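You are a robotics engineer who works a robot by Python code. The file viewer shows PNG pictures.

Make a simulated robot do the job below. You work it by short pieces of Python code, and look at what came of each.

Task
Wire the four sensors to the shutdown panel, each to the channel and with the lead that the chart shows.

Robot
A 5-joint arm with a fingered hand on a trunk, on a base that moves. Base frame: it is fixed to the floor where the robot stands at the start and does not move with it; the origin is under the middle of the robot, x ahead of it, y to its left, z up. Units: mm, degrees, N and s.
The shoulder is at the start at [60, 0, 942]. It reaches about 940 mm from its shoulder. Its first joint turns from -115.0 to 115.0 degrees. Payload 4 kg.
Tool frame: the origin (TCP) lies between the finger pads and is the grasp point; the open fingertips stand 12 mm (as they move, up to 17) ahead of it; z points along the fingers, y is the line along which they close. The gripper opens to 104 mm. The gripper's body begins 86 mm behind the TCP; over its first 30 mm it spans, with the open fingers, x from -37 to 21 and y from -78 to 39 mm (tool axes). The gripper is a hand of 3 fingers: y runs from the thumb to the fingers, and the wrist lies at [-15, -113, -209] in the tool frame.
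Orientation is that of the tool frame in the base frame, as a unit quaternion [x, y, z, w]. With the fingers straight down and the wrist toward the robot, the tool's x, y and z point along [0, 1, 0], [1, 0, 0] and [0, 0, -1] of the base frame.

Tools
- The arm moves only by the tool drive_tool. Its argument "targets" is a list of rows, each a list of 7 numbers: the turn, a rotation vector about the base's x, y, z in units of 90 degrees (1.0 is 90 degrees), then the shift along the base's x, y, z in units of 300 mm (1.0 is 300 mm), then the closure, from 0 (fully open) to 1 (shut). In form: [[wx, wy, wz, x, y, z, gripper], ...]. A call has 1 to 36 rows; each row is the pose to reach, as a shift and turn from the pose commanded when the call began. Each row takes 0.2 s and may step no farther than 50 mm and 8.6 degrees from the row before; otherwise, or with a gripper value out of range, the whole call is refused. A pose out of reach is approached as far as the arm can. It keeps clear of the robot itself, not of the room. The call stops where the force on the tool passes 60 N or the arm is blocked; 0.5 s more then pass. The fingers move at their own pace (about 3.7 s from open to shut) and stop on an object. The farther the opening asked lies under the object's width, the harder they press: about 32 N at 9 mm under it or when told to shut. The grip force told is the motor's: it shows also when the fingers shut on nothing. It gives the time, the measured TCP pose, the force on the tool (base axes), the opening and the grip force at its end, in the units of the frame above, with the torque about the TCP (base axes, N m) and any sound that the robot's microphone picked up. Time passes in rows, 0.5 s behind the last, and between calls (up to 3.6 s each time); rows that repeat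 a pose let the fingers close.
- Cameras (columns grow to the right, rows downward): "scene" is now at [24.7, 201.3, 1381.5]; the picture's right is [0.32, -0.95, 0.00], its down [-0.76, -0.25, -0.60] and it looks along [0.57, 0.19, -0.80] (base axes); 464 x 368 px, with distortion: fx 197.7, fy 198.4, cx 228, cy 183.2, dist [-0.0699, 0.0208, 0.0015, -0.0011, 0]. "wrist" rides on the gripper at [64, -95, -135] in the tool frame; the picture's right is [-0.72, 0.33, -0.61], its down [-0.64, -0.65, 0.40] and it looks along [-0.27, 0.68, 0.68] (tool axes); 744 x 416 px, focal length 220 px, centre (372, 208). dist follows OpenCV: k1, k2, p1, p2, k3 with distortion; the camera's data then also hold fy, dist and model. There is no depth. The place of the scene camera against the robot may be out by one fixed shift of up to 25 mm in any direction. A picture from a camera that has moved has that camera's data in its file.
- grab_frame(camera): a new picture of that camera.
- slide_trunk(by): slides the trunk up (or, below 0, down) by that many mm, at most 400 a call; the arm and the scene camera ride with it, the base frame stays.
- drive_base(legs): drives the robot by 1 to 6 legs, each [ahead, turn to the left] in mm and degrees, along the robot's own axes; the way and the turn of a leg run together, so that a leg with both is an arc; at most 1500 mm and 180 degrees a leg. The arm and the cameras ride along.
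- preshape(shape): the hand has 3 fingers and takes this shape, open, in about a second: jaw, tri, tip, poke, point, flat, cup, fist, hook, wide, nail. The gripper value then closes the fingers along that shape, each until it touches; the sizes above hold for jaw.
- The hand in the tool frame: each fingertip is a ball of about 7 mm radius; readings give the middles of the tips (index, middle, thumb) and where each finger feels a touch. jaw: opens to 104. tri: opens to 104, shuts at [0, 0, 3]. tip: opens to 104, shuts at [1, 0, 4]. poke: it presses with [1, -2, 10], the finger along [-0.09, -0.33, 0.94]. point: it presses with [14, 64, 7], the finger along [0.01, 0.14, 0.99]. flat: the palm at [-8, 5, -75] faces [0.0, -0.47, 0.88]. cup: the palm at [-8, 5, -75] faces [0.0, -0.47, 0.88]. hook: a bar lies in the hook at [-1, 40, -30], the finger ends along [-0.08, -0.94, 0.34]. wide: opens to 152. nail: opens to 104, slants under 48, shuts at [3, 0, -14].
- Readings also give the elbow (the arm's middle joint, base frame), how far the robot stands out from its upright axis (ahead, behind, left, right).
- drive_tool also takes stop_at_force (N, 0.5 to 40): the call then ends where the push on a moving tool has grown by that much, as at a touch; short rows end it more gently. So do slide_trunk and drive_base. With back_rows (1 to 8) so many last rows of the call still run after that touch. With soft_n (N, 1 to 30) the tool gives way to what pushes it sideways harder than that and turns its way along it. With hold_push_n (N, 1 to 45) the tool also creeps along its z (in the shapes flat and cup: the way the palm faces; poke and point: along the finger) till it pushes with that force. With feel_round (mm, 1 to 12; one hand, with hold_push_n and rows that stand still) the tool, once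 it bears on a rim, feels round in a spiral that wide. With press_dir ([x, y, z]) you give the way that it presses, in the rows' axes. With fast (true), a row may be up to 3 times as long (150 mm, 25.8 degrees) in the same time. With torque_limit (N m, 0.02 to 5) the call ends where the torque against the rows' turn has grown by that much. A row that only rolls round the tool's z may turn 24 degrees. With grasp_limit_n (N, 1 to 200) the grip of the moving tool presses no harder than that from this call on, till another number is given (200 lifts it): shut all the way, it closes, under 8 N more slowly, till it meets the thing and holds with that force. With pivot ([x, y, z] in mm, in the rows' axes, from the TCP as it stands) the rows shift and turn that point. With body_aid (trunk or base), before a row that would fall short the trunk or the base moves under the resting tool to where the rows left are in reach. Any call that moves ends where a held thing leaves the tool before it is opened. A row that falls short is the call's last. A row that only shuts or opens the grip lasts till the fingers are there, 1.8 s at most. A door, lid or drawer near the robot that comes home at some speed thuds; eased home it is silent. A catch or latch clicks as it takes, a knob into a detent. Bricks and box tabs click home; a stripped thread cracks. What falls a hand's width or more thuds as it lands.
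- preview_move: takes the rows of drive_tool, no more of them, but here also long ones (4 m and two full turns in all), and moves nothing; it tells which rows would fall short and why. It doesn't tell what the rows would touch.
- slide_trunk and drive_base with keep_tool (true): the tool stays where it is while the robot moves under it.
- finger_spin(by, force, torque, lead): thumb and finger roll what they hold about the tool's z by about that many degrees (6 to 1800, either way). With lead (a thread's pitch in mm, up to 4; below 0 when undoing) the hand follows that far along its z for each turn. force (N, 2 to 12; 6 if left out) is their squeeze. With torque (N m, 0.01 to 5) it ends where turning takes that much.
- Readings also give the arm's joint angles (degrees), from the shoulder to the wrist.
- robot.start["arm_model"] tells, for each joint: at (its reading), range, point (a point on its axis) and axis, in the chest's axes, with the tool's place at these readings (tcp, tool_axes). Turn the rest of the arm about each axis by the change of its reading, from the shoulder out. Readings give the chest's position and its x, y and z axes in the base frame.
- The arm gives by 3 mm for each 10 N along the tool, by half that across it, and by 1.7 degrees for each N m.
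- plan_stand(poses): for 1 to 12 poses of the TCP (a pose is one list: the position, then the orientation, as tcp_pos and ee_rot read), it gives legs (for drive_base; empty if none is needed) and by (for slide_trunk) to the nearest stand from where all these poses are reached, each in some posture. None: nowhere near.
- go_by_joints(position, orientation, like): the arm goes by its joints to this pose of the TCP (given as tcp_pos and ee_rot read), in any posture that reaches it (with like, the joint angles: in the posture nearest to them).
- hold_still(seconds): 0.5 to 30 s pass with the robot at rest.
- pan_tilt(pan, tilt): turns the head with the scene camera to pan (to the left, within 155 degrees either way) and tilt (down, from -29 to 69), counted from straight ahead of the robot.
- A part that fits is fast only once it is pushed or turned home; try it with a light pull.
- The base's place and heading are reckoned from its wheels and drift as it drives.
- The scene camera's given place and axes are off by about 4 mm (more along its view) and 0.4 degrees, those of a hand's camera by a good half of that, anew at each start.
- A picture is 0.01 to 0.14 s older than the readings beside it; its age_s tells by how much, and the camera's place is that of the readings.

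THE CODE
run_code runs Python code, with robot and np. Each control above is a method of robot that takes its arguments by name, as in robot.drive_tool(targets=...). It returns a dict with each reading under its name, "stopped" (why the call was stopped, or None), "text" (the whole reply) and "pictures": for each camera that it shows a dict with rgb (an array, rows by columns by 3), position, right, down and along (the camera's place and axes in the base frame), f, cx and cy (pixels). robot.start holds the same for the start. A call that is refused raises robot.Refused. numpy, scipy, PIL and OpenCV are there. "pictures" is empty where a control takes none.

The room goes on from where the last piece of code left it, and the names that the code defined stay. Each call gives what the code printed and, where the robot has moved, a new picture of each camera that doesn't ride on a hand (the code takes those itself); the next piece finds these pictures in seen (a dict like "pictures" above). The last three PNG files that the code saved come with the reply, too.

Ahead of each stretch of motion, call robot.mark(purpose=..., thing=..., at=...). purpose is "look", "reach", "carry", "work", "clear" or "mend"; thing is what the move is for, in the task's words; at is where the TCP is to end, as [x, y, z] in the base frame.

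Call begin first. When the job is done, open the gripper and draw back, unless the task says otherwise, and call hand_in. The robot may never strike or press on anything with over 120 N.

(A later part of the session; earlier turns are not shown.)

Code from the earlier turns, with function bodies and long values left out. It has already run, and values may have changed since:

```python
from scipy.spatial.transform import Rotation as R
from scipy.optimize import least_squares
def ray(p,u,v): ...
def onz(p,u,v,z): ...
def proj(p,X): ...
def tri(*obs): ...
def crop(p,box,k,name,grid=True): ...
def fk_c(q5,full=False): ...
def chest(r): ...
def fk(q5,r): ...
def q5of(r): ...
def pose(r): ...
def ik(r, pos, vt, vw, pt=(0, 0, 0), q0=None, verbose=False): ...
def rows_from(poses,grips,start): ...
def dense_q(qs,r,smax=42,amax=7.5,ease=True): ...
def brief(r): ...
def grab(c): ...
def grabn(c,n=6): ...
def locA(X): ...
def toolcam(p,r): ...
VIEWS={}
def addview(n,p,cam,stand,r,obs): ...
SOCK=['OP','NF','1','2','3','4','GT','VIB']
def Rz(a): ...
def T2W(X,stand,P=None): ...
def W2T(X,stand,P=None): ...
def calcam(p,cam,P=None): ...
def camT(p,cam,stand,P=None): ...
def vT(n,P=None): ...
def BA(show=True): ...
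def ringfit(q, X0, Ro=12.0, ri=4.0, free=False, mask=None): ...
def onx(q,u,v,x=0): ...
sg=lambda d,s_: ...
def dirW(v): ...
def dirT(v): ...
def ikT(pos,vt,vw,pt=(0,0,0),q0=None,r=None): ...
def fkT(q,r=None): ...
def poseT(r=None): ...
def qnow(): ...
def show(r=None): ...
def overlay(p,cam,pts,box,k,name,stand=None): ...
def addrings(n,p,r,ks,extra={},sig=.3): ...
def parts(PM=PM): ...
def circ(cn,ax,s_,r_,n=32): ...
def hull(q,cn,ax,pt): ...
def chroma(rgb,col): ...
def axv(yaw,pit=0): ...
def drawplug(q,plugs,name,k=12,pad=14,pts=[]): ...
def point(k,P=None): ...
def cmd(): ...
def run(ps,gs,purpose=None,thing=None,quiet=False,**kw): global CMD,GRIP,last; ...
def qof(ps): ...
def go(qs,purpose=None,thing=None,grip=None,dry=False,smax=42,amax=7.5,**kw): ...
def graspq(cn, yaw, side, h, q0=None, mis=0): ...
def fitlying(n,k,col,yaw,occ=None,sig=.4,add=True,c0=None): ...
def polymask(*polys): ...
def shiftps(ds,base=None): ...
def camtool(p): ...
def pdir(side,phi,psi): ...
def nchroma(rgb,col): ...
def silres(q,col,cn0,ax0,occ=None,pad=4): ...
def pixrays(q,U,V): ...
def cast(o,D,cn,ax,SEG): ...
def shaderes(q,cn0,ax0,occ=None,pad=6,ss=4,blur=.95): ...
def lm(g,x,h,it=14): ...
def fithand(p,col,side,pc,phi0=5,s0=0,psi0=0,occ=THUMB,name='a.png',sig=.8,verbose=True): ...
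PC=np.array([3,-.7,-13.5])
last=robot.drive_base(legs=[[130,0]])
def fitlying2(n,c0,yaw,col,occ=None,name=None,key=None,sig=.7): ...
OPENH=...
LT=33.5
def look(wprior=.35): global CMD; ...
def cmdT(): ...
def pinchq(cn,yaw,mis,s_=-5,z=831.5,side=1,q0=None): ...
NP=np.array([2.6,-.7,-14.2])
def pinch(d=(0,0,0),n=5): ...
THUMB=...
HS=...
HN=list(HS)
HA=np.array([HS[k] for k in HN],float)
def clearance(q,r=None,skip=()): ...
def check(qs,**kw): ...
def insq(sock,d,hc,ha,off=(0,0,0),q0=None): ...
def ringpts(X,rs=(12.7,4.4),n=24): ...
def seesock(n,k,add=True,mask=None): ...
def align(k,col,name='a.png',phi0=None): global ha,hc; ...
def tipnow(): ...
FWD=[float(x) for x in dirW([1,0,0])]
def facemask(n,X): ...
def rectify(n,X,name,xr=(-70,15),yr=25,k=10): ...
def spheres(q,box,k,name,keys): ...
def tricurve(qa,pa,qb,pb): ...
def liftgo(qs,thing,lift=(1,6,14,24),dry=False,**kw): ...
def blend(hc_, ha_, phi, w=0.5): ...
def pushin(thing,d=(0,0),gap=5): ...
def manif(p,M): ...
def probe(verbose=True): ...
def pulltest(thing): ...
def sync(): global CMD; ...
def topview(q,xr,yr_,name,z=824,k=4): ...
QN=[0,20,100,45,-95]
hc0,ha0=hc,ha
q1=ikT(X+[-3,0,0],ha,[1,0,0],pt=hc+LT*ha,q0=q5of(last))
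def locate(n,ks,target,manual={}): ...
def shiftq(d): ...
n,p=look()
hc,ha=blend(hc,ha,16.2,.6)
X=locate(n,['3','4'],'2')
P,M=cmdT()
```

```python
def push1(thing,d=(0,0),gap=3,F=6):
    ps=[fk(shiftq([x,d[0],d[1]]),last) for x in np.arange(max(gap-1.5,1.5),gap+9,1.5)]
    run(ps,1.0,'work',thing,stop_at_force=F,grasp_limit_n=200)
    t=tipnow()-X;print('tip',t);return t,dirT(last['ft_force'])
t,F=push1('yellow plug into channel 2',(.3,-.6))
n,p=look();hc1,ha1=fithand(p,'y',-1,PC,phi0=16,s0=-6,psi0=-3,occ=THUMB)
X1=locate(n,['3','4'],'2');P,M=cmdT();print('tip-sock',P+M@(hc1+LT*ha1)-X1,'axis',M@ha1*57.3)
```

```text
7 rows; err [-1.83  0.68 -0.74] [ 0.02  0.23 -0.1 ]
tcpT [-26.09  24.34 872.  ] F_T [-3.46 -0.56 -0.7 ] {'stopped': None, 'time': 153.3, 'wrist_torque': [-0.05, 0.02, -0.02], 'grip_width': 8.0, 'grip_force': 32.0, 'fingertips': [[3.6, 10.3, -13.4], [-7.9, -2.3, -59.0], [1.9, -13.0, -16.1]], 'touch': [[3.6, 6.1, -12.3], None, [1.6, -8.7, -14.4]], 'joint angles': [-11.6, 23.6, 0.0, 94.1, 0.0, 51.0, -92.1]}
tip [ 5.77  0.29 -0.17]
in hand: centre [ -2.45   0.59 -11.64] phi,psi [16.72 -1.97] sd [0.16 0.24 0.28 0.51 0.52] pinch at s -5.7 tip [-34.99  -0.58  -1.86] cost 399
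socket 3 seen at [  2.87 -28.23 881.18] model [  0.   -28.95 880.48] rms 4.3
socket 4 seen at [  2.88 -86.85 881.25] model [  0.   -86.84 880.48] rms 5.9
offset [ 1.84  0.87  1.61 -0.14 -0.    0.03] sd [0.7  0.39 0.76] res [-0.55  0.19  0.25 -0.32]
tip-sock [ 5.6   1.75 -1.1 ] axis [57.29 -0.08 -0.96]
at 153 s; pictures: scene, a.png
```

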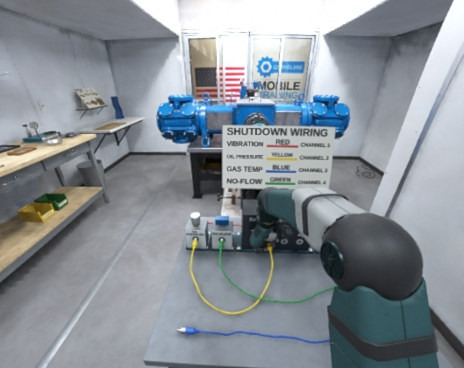

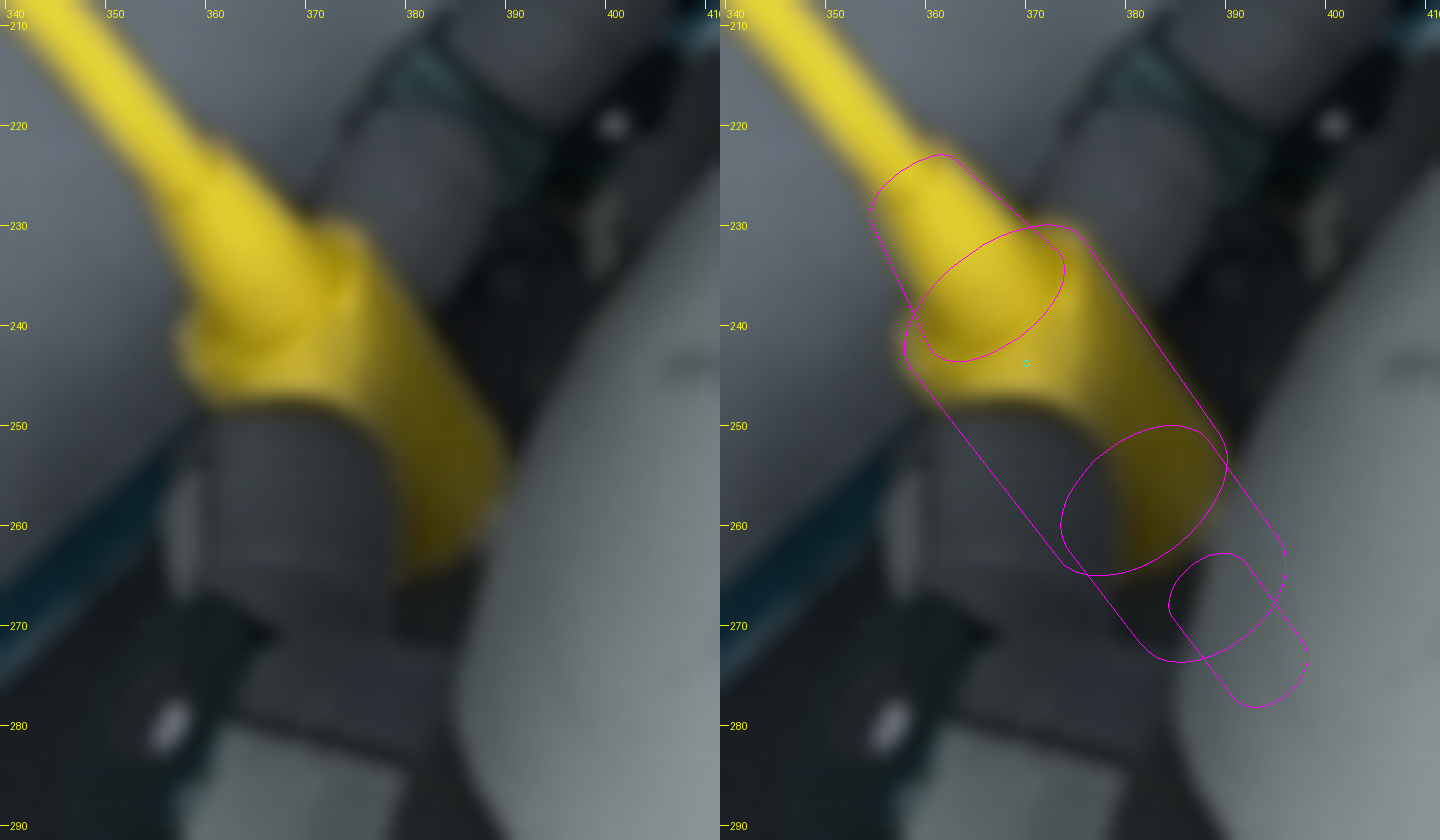

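```python
def presshome(d=(0,0)):
    run(shiftps([[0,d[0],d[1]]]*8),1.0,hold_push_n=22,press_dir=FWD)
    print('tip',tipnow()-X);return 'snap' in str(last.get('heard'))
if presshome() and pulltest('yellow plug in channel 2'):
    run(shiftps([[.7,0,0]]),0.76,'clear','yellow plug in channel 2')
    n,p=look();crop(p,(0,0,744,416),2,'a.png')
    S=grabn('scene');crop(S,(140,190,464,368),4,'c.png')
```

```text
8 rows; err [ 7.11 -0.74 -0.65] [-0.    0.03  0.17]
tcpT [-18.09  23.35 871.7 ] F_T [-18.54  -3.7   -2.2 ] {'stopped': None, 'time': 155.1, 'mean force': [1.19, 11.91, -0.55], 'wrist_torque': [-0.17, 0.03, 0.16], 'grip_width': 7.4, 'grip_force': 32.1, 'fingertips': [[3.9, 10.6, -13.1], [-7.9, -2.3, -59.0], [3.8, -12.3, -15.7]], 'touch': [[2.1, 7.0, -13.1], None, [3.6, -8.4, -14.6]], 'joint angles': [-11.4, 25.2, 0.0, 91.9, 0.0, 51.8, -92.4], 'heard': 'snap'}
tip [13.73 -0.58 -0.42]
8 rows; err [-2.7  -0.29  1.7 ] [ 0.05 -0.09 -0.31]
tcpT [-20.79  23.06 873.4 ] F_T [ 3.2  -1.03  0.2 ] {'stopped': None, 'time': 157.0, 'mean force': [-2.27, -1.53, -0.3], 'wrist_torque': [0.01, -0.04, -0.04], 'grip_width': 6.7, 'grip_force': 31.8, 'fingertips': [[3.6, 10.6, -13.2], [-7.9, -2.3, -59.0], [1.8, -11.9, -15.9]], 'touch': [[3.1, 6.3, -12.9], None, [1.0, -6.7, -13.3]], 'joint angles': [-11.4, 24.3, 0.0, 93.0, 0.0, 51.3, -92.0]}
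tip [11.04 -1.06  1.34]
1 rows; err [-1.61  2.07 -1.82] [-0.2   0.07  0.27]
tcpT [-21.98  24.74 871.  ] F_T [ 0.05  0.22 -0.3 ] {'stopped': None, 'time': 158.1, 'wrist_torque': [0.0, 0.01, -0.05], 'grip_width': 26.3, 'grip_force': 0.1, 'fingertips': [[2.6, 20.0, -14.7], [-7.7, -4.6, -49.3], [1.9, -21.4, -14.9]], 'joint angles': [-11.5, 24.3, 0.0, 93.1, 0.0, 51.3, -92.0]}
at 158 s; pictures: scene, b.png, a.png, c.png
```

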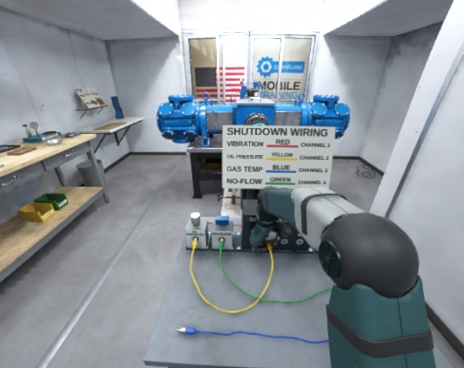

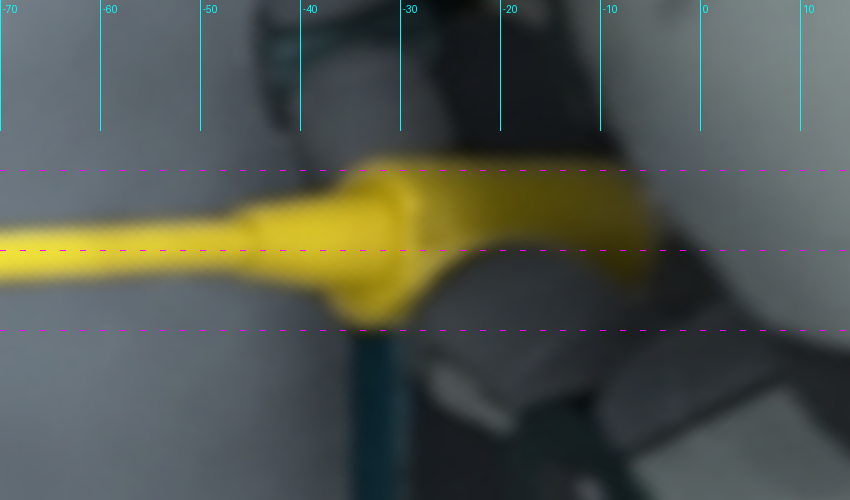

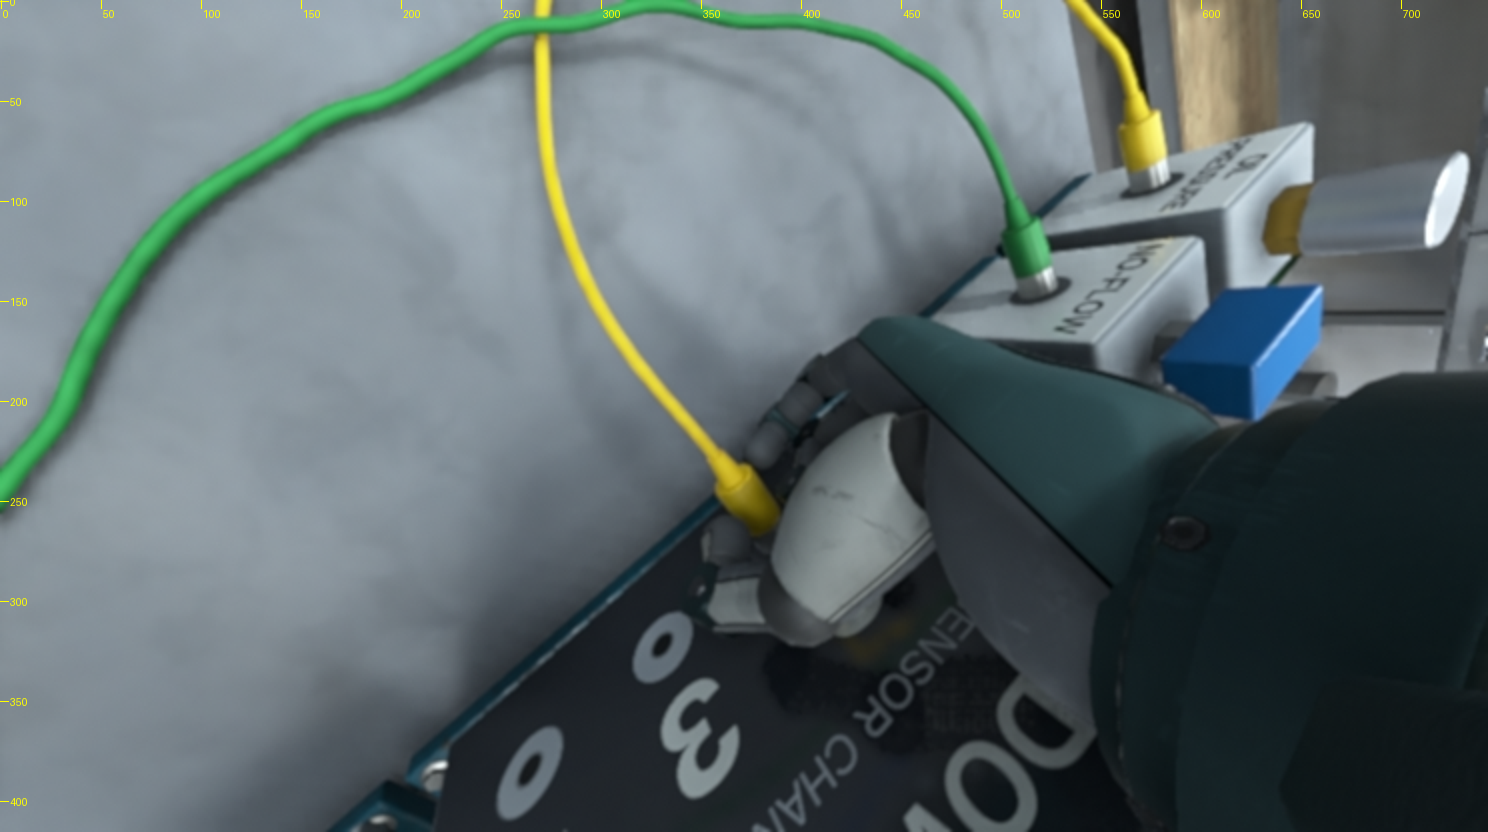

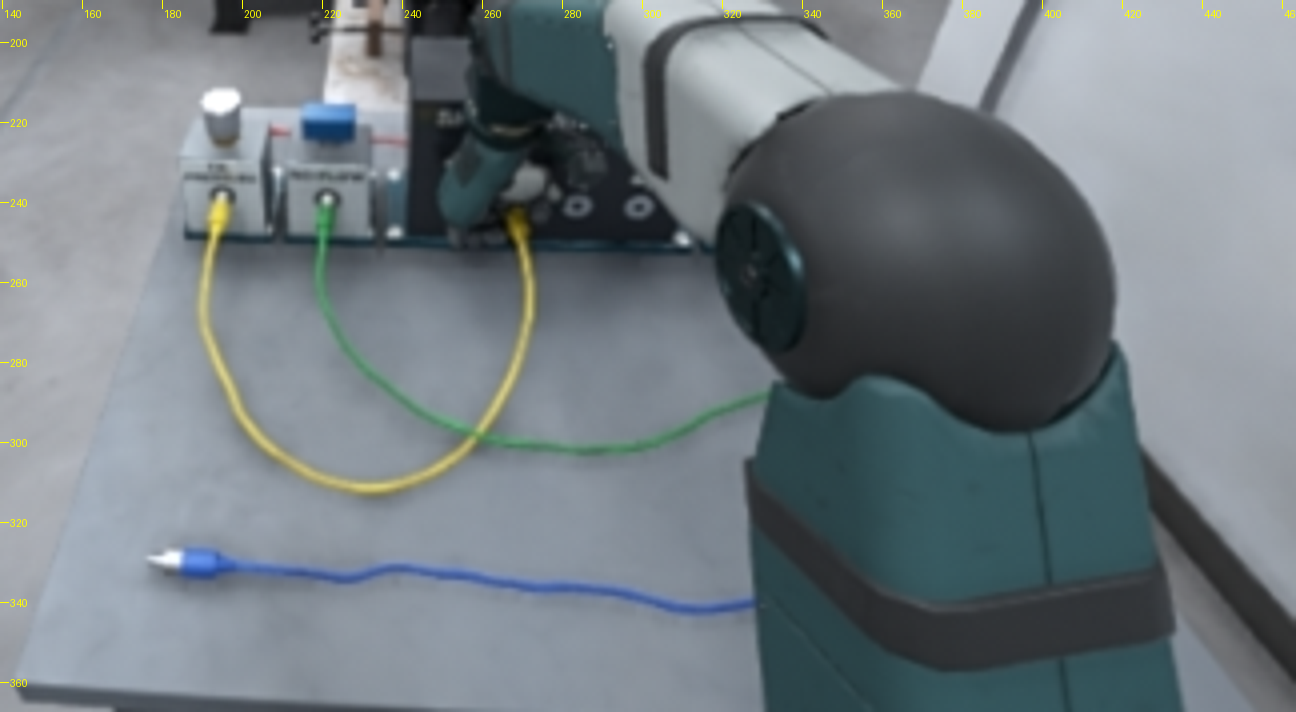

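```python
def segdist(P_,a,b):
    t=np.clip((P_-a)@(b-a)/((b-a)@(b-a)),0,1);return np.linalg.norm(P_-a-t[:,None]*(b-a),axis=1)
CH=[['itip','idip','ipip','iprox','ikn'],['mtip','mdip','mpip','mkn'],['ttip','tip_','tmcp','tmeta']]
def handpts(opn=0):
    out=[];nm=[]
    for ch in CH:
        A=np.array([HS[k] for k in ch],float)
        if ch[0]=='itip':A[:,1]+=opn*np.array([1,.9,.6,.3,0]);A[2:4,3]=[9,9.5]
        if ch[0]=='ttip':A[:,1]-=opn*np.array([1,.9,.6,.3])
        for i in range(len(ch)-1):
            for t in np.linspace(0,1,5):out.append(A[i]*(1-t)+A[i+1]*t);nm.append(ch[i]+str(t))
    for k in HS:
        if k.startswith('palm0'):out.append(np.array(HS[k],float));nm.append(k)
    return np.array(out),nm
def nbclear(q,k,opn=0):
    A,nm=handpts(opn);p,M=fkT(q);Pn=A[:,:3]@M.T+p-point(k);rr=np.hypot(Pn[:,1],Pn[:,2]);res=[]
    for x0,x1,r_ in((-34,0,8),(-45.5,-34,5),(-75,-45.5,2.6)):
        d=np.hypot(np.maximum(0,np.maximum(x0-Pn[:,0],Pn[:,0]-x1)),np.maximum(rr-r_,0))-A[:,3];i=d.argmin();res.append(f'{d[i]:.1f} {nm[i]}')
    return res
for side,sk,nb in((1,'3','4'),(-1,'4','3'),(1,'1','2')):
    for phi in(20,30,40,48):
        for psi in(0,-6):
            a=pdir(side,phi,psi);c_=PC+6*a;q=insq(sk,-11,c_,a,q0=[0,20,100,30,90*side])
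            print(side,sk,phi,psi,np.round(q),nbclear(q,nb),nbclear(q,nb,6))
```

```text
1 3 20 0 [  1.  16. 108.  40. 100.] ['-8.6 ipip0.5', '-6.8 ipip0.5', '2.4 ipip0.75'] ['-9.1 ipip0.25', '-9.2 ipip0.5', '1.4 ipip0.75']
1 3 20 -6 [  0.  18. 105.  45. 105.] ['-4.7 ipip0.25', '-6.4 ipip0.5', '-0.8 ipip0.75'] ['-4.7 ipip0.25', '-8.5 ipip0.5', '-2.3 ipip0.75']
1 3 30 0 [  0.  13. 115.  29. 107.] ['-3.6 ipip0.25', '-7.0 ipip0.75', '-3.3 ipip0.75'] ['-4.0 ipip0.25', '-9.2 ipip0.75', '-4.8 ipip0.75']
1 3 30 -6 [ -0.  14. 112.  34. 112.] ['0.7 ipip0.25', '-6.3 ipip0.75', '-3.9 ipip0.75'] ['0.8 ipip0.25', '-8.2 ipip0.75', '-5.8 ipip0.75']
1 3 40 0 [ -0.  11. 121.  17. 115.] ['2.4 ipip0.25', '-5.1 ipip0.75', '-4.8 ipip1.0'] ['2.4 ipip0.25', '-5.9 ipip0.75', '-6.4 ipip1.0']
1 3 40 -6 [ -0.  12. 118.  24. 120.] ['6.9 ipip0.25', '-1.3 ipip0.75', '-3.4 iprox0.25'] ['7.2 ipip0.25', '-1.7 ipip0.75', '-4.7 iprox0.25']
1 3 48 0 [ -1.  10. 125.   8. 122.] ['8.2 ipip0.25', '1.0 ipip1.0', '-5.3 iprox0.5'] ['8.3 ipip0.5', '0.8 ipip1.0', '-6.1 iprox0.5']
1 3 48 -6 [ -1.  11. 122.  15. 127.] ['12.6 ipip0.25', '5.1 ipip0.75', '-3.3 iprox0.5'] ['12.9 ipip0.5', '5.1 ipip0.75', '-4.1 iprox0.5']
-1 4 20 0 [   1.   21.   99.   44. -105.] ['-3.8 mpip0.25', '-5.6 ipip0.75', '-3.5 ipip0.75'] ['-3.8 mpip0.25', '-7.1 ipip0.75', '-5.4 ipip0.75']
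-1 4 20 -6 [   1.   23.   97.   49. -110.] ['-4.5 mpip0.25', '-2.2 ipip0.5', '-1.8 ipip0.75'] ['-4.5 mpip0.25', '-3.3 ipip0.5', '-3.7 ipip0.75']
-1 4 30 0 [   1.   17.  107.   32. -112.] ['-5.4 mpip0.25', '-2.2 mpip0.25', '-3.1 iprox0.25'] ['-5.4 mpip0.25', '-2.2 mpip0.25', '-4.4 iprox0.25']
-1 4 30 -6 [   1.   18.  104.   38. -117.] ['-5.3 mpip0.25', '-2.6 mpip0.25', '-0.7 iprox0.25'] ['-5.3 mpip0.25', '-2.6 mpip0.25', '-1.9 iprox0.25']
-1 4 40 0 [   1.   14.  114.   21. -120.] ['-4.2 mpip0.25', '-5.0 mpip0.5', '-2.5 mpip0.5'] ['-4.2 mpip0.25', '-5.0 mpip0.5', '-2.8 iprox0.75']
-1 4 40 -6 [   1.   15.  111.   27. -125.] ['-1.3 mpip0.25', '-4.5 mpip0.5', '-2.4 mpip0.5'] ['-1.3 mpip0.25', '-4.5 mpip0.5', '-2.4 mpip0.5']
-1 4 48 0 [   1.   12.  120.   12. -127.] ['0.5 mpip0.25', '-5.0 mpip0.5', '-5.2 mpip0.75'] ['0.5 mpip0.25', '-5.0 mpip0.5', '-5.2 mpip0.75']
-1 4 48 -6 [   1.   13.  117.   19. -132.] ['3.7 mdip1.0', '-1.9 mpip0.5', '-4.3 mpip0.75'] ['3.7 mdip1.0', '-1.9 mpip0.5', '-4.3 mpip0.75']
1 1 20 0 [-13.  18. 106.  40. 113.] ['-8.6 ipip0.5', '-8.2 ipip0.75', '0.8 mpip0.5'] ['-8.6 ipip0.5', '-9.4 ipip0.75', '0.6 ipip1.0']
1 1 20 -6 [-13.  19. 103.  46. 118.] ['-4.6 ipip0.5', '-7.5 ipip0.75', '-1.8 ipip0.75'] ['-4.3 ipip0.5', '-9.4 ipip0.75', '-3.0 ipip0.75']
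1 1 30 0 [-13.  14. 113.  28. 121.] ['-2.6 ipip0.5', '-9.4 ipip1.0', '-6.1 ipip1.0'] ['-2.6 ipip0.5', '-9.5 ipip1.0', '-7.0 ipip1.0']
1 1 30 -6 [-13.  16. 110.  34. 126.] ['1.4 ipip0.5', '-7.6 ipip1.0', '-5.8 ipip1.0'] ['1.6 ipip0.5', '-8.0 ipip1.0', '-7.3 ipip1.0']
1 1 40 0 [-13.  12. 120.  16. 130.] ['5.1 ipip0.75', '-3.6 ipip1.0', '-8.7 iprox0.5'] ['5.2 ipip0.75', '-3.6 ipip1.0', '-9.6 iprox0.5']
1 1 40 -6 [-14.  13. 116.  23. 135.] ['8.8 ipip0.5', '-0.2 ipip1.0', '-6.7 iprox0.5'] ['9.2 ipip0.75', '-0.1 ipip1.0', '-7.5 iprox0.5']
1 1 48 0 [-14.  12. 124.   7. 139.] ['12.3 ipip0.75', '4.2 iprox0.25', '-10.4 iprox1.0'] ['12.7 ipip0.75', '4.4 iprox0.25', '-10.4 iprox1.0']
1 1 48 -6 [-14.  12. 121.  14. 143.] ['15.7 ipip0.75', '7.4 iprox0.25', '-7.4 iprox1.0'] ['16.2 ipip0.75', '7.6 iprox0.25', '-7.4 iprox1.0']
at 158 s; pictures: none, as the robot has not moved
```

```python
def withdraw():
    sync();p0,M0=cmd();return qof((p0-32*M0[:,2]+dirW([-6,0,8]),M0))
def mid(qa,qb,pos,t=.5):
    qm=qa*(1-t)+qb*t;pm,Mm_=fkT(qm);return ikT(pos,[0,1,0],Mm_[:,1],pt=NP,q0=qm)
def minclear(qs,**kw): 
    qq=dense_q([qof(cmd())]+list(qs),last,**kw);c_=min(clearance(x)[0] for x in qq);print('rows',len(qq),'min clearance',c_,'q range',qq.min(0),qq.max(0));return c_[0]
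qu=withdraw()
qh=ikT([-140,-245,905],[0,1,0],axv(5),pt=NP,q0=[25,0,125,10,-35]);print(qh)
qm=mid(qu,qh,[-105,-100,930])
if minclear([qu,qm,qh])>12:
    go([qu,qm,qh],'reach','green lead, right plug')
    n,p=look();S=grabn('scene')
    crop(p,(0,0,744,416),2,'a.png');crop(S,(140,190,464,368),4,'c.png')
```

```text
edges [-2.78125, 2.96875] centre 0.09375 cmd-measured (T) [array([ 0.15, -1.53,  0.41]), array([ 0.88, -0.66,  0.54]), array([ 0.18, -0.62,  0.87])]
[ 24.64  -0.09 129.28   5.78 -41.14]
rows 15 min clearance (np.float64(20.0), 'panel', 'palm00') q range [-13.27  -0.09  92.96   5.78 -91.36] [ 24.64  22.69 129.28  54.75 -41.14]
15 rows; err [ 0.64  0.51 -0.04] [ 0.13  0.04 -0.07]
tcpT [-137.88 -253.31  893.6 ] F_T [ 0.09 -0.39  0.6 ] {'stopped': None, 'time': 161.6, 'wrist_torque': [0.01, 0.0, 0.02], 'grip_width': 25.4, 'grip_force': 0.0, 'fingertips': [[2.6, 20.0, -14.7], [-8.4, -3.6, -47.1], [1.7, -19.6, -15.1]], 'joint angles': [24.6, 0.1, 0.0, 129.1, 0.0, 5.9, -40.9]}
at 162 s; pictures: scene, a.png, c.png
```

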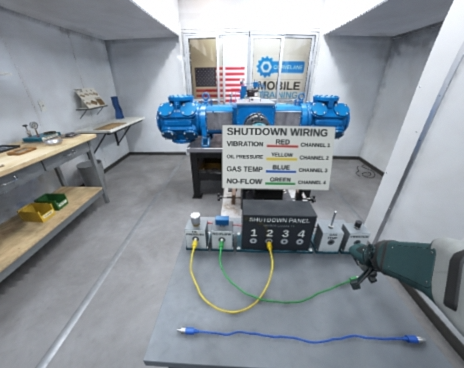

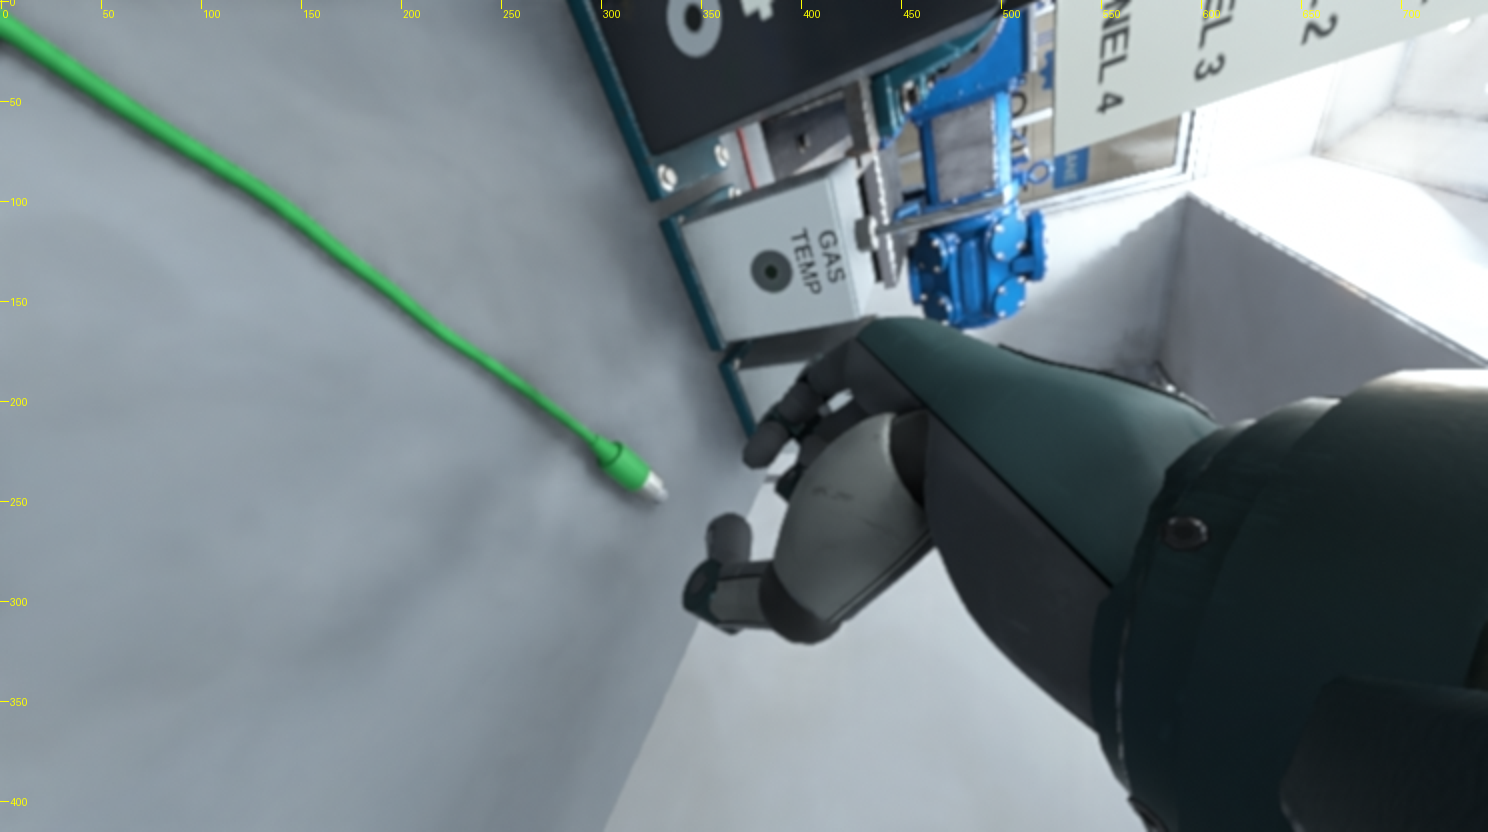

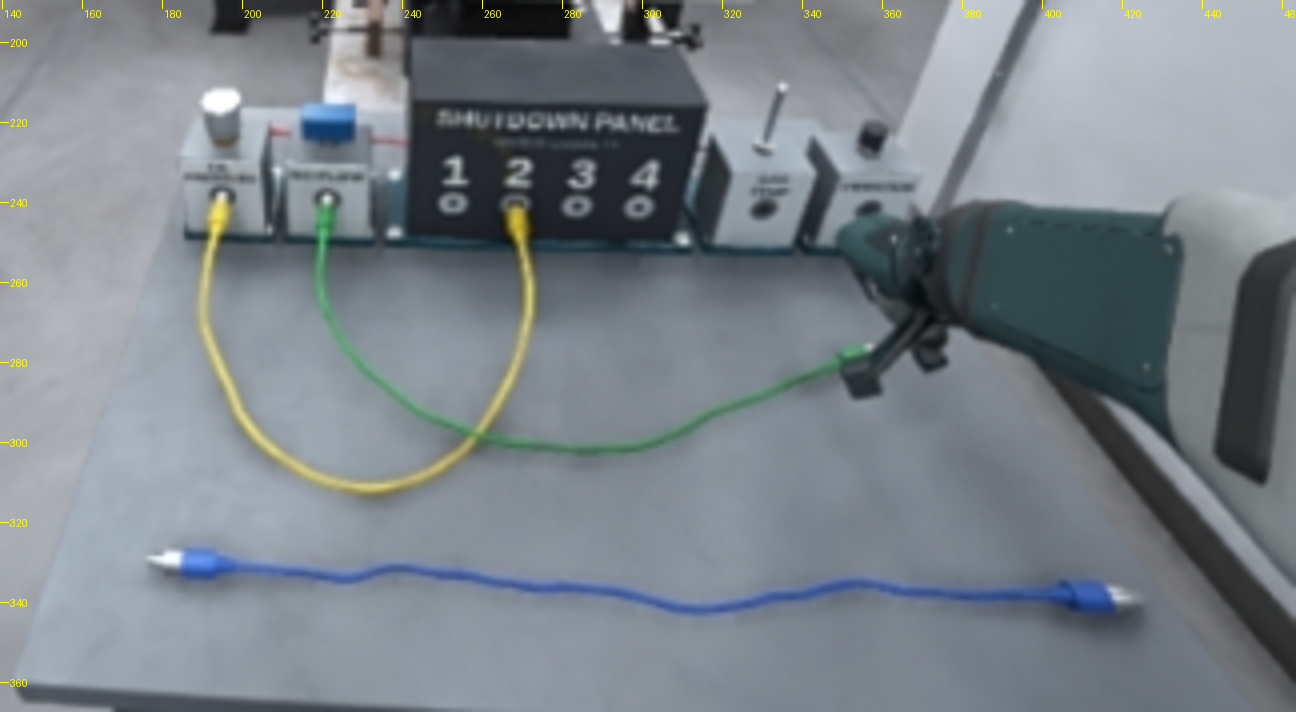

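```python
gr,gry=fitlying2(n,onz(vT(n),313,234,828),-70,'g',OPENH,'a.png')
for m in(0,-4,-8):
    q=pinchq(gr,gry,m,side=-1,z=828.3);print(m,q,'phi',np.degrees(np.arcsin(abs(fkT(q)[1][2,0]))),clearance(q))
    pp,MM=fkT(q);z=(HA[:,:3]@MM.T+pp)[:,2]-HA[:,3]-820;print([(HN[i],round(z[i])) for i in np.argsort(z)[:7]])
```

```text
W51 g sil [-120.52 -249.83  -71.61] shade [-120.97 -249.26  -71.63] 122
0 [ 22.54  11.85 137.61 -24.79 -58.59] phi 44.57903295225425 [(np.float64(0.2), 'table', 'itip'), (np.float64(79.2), 'sGT', 'ipip'), (np.float64(92.1), 'sVIB', 'mpip')]
[('itip', 0), ('ttip', 1), ('idip', 4), ('tip_', 5), ('ipip', 12), ('iprox', 21), ('mpip', 25)]
-4 [ 22.91  11.35 134.97 -17.41 -52.54] phi 38.14588642689739 [(np.float64(0.1), 'table', 'itip'), (np.float64(76.7), 'sGT', 'ipip'), (np.float64(88.8), 'sVIB', 'mpip')]
[('itip', 0), ('ttip', 1), ('idip', 5), ('tip_', 6), ('ipip', 14), ('iprox', 25), ('mpip', 25)]
-8 [ 23.27  11.3  132.78 -11.9  -46.95] phi 32.783082840332135 [(np.float64(0.1), 'table', 'itip'), (np.float64(74.5), 'sGT', 'ipip'), (np.float64(85.0), 'sVIB', 'ipip')]
[('itip', 0), ('ttip', 1), ('idip', 5), ('tip_', 6), ('ipip', 16), ('mpip', 26), ('iprox', 28)]
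at 162 s; pictures: a.png
```

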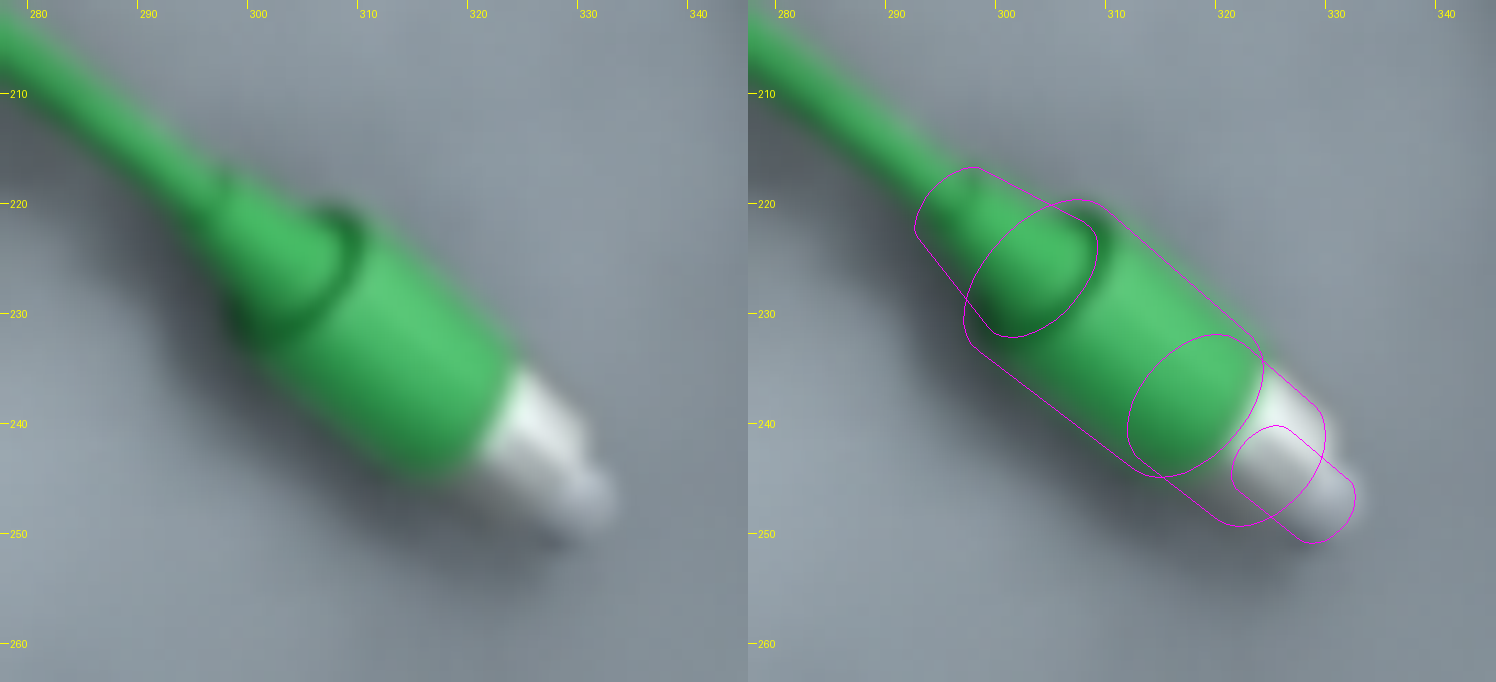

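```python
MIS=-5
qg=pinchq(gr,gry,MIS,side=-1,s_=-3);qa=pinchq(gr+[-2,1,0],gry,MIS,z=858,side=-1,s_=-3)
go([qa,qg],'reach','green lead, right plug',smax=25)
n,p=look();gr,gry=fitlying2(n,gr,gry,'g',OPENH,'a.png');P,M=cmdT();d=P+M@NP-gr;ax=axv(gry);nx=axv(gry+90);print('pinch s,l,z',d@ax,d@nx,(P+M@NP)[2])
g=dict(p);g['rgb']=(255*(p['rgb']/255.)**.7).astype(np.uint8);crop(g,(300,150,440,330),5,'b.png')
```

```text
5 rows; err [ 0.07 -0.06 -0.42] [ 0.02 -0.18 -0.33]
tcpT [-118.71 -256.64  821.3 ] F_T [ 0.15  0.24 -0.9 ] {'stopped': None, 'time': 163.1, 'wrist_torque': [0.03, -0.02, -0.01], 'grip_width': 25.4, 'grip_force': 0.2, 'fingertips': [[2.6, 20.0, -14.7], [-8.4, -3.6, -47.1], [1.7, -19.6, -15.1]], 'joint angles': [23.2, 11.1, 0.0, 134.2, 0.0, -15.7, -51.2]}
W52 g sil [-118.27 -248.29  -71.32] shade [-119.3  -247.29  -71.51] 163
pinch s,l,z -1.6106300595140541 -2.054545487308128 830.9280597986708
at 163 s; pictures: scene, a.png, b.png
```

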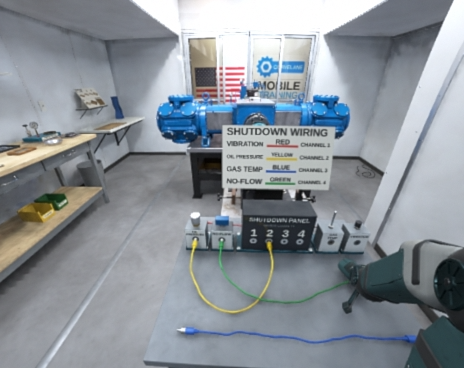

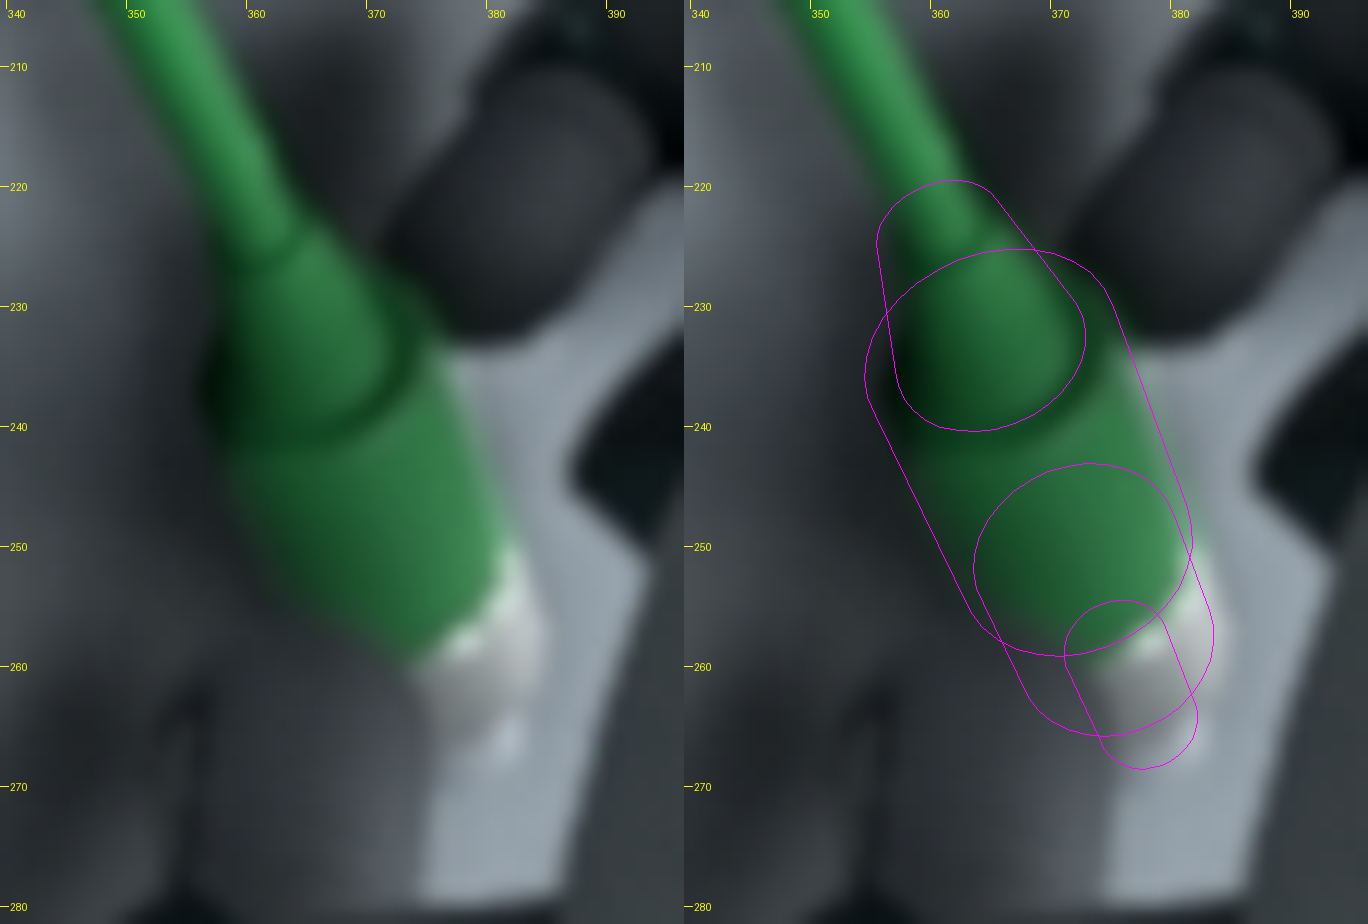

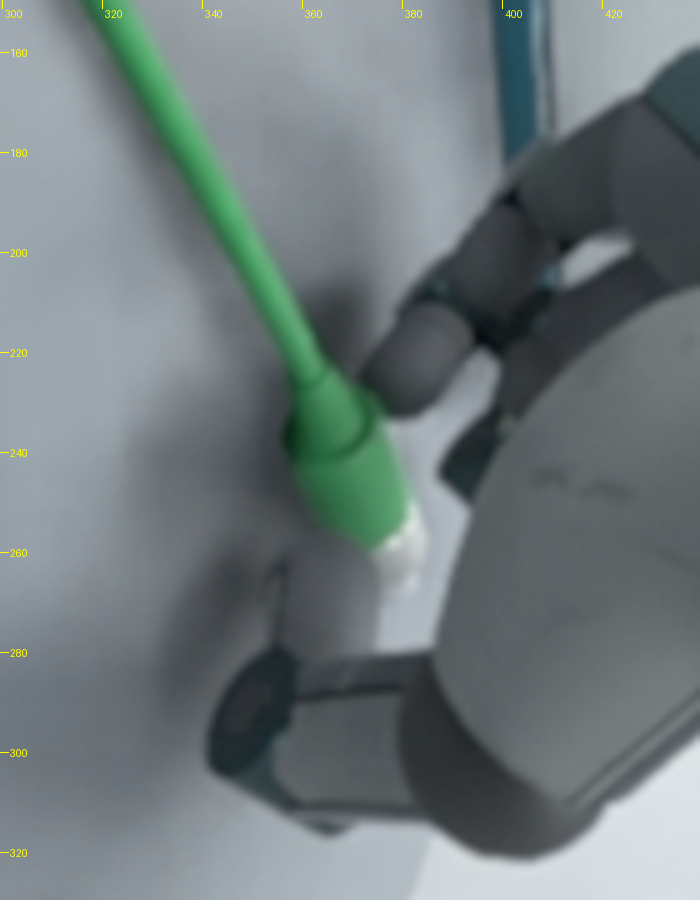

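```python
pinch(1.5*nx+[0,0,-1.2],n=4)
n,p=look();hc,ha=fithand(p,'g',-1,PC,phi0=37,s0=-4,psi0=3,occ=THUMB,name='b.png');P,M=cmdT();print('pinch',P+M@NP,'axis',M@ha*57.3)
phi_pick=np.degrees(np.arcsin(abs(M[2,0])));hc,ha=blend(hc,ha,phi_pick-2,.8)
if 7<last['grip_width']<16:
    sync()
    q1=insq('4',20,hc,ha,q0=QN);qa=qof(shiftps([[0,5,40]])[0]);qb=(qa+q1)/2;pm,Mm_=fkT(qb);qb=ikT([-95,-160,882],ha,Mm_@ha,pt=PC,q0=qb)
    if liftgo([qa,qb,q1],'green lead to channel 4',lift=(2,7,15,25),smax=32):
        n,p=look();hc,ha=fithand(p,'g',-1,PC,phi0=34,s0=-4,psi0=0,occ=THUMB)
        overlay(p,'wrist',[point(k) for k in SOCK],(0,0,744,416),2,'c.png')
```

```text
6 rows; err [-0.53 -0.21 -1.55] [ 0.02 -0.17 -0.05]
tcpT [-117.76 -256.33  818.4 ] F_T [0.03 0.31 2.9 ] {'stopped': None, 'time': 165.6, 'mean force': [-0.04, -0.5, 2.87], 'wrist_torque': [0.04, 0.03, 0.0], 'grip_width': 11.2, 'grip_force': 5.5, 'fingertips': [[2.9, 12.0, -15.1], [-8.5, -3.5, -53.9], [3.8, -13.2, -16.1]], 'touch': [[2.8, 7.0, -9.8], None, [2.8, -7.9, -13.9]], 'joint angles': [23.1, 11.6, 0.0, 134.1, 0.0, -16.3, -51.0]}
in hand: centre [  0.21  -0.   -11.61] phi,psi [34.09 -1.07] sd [0.27 0.34 0.43 0.33 0.52] pinch at s -3.4 tip [-27.94  -0.63   7.44] cost 252
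pinch [-120.57 -245.72  828.08] axis [ 11.91 -55.98   2.8 ]
blend phi,psi 34.7 -0.1 tip moved 1.2
edges [-2.90625, 3.03125] centre 0.0625 cmd-measured (T) [array([ 0.05, -0.5 , -1.65]), array([-0.55,  0.32, -0.93]), array([-0.65, -0.97, -0.28])]
min clearance (np.float64(49.8), 'panel', 'ttip') table (np.float64(34.9), 'table', 'ipip')
18 rows; err [-0.02 -1.05 -0.66] [-0.09 -0.01  0.36]
tcpT [-47.71 -94.44 873.1 ] F_T [ 0.15 -0.68 -0.4 ] {'stopped': None, 'time': 169.6, 'wrist_torque': [0.02, -0.02, -0.01], 'grip_width': 10.4, 'grip_force': 8.4, 'fingertips': [[2.9, 12.0, -15.1], [-8.0, -1.8, -59.6], [2.6, -13.7, -15.7]], 'touch': [[0.7, 6.9, -11.3], None, [2.5, -7.6, -12.8]], 'joint angles': [0.8, 10.8, 0.0, 116.6, 0.0, 25.6, -116.4]}
in hand: centre [  0.25  -0.13 -11.75] phi,psi [35.44 -0.81] sd [0.27 0.34 0.46 0.38 0.55] pinch at s -3.3 tip [-27.45  -0.61   7.96] cost 223
at 170 s; pictures: scene, b.png, a.png, c.png
```

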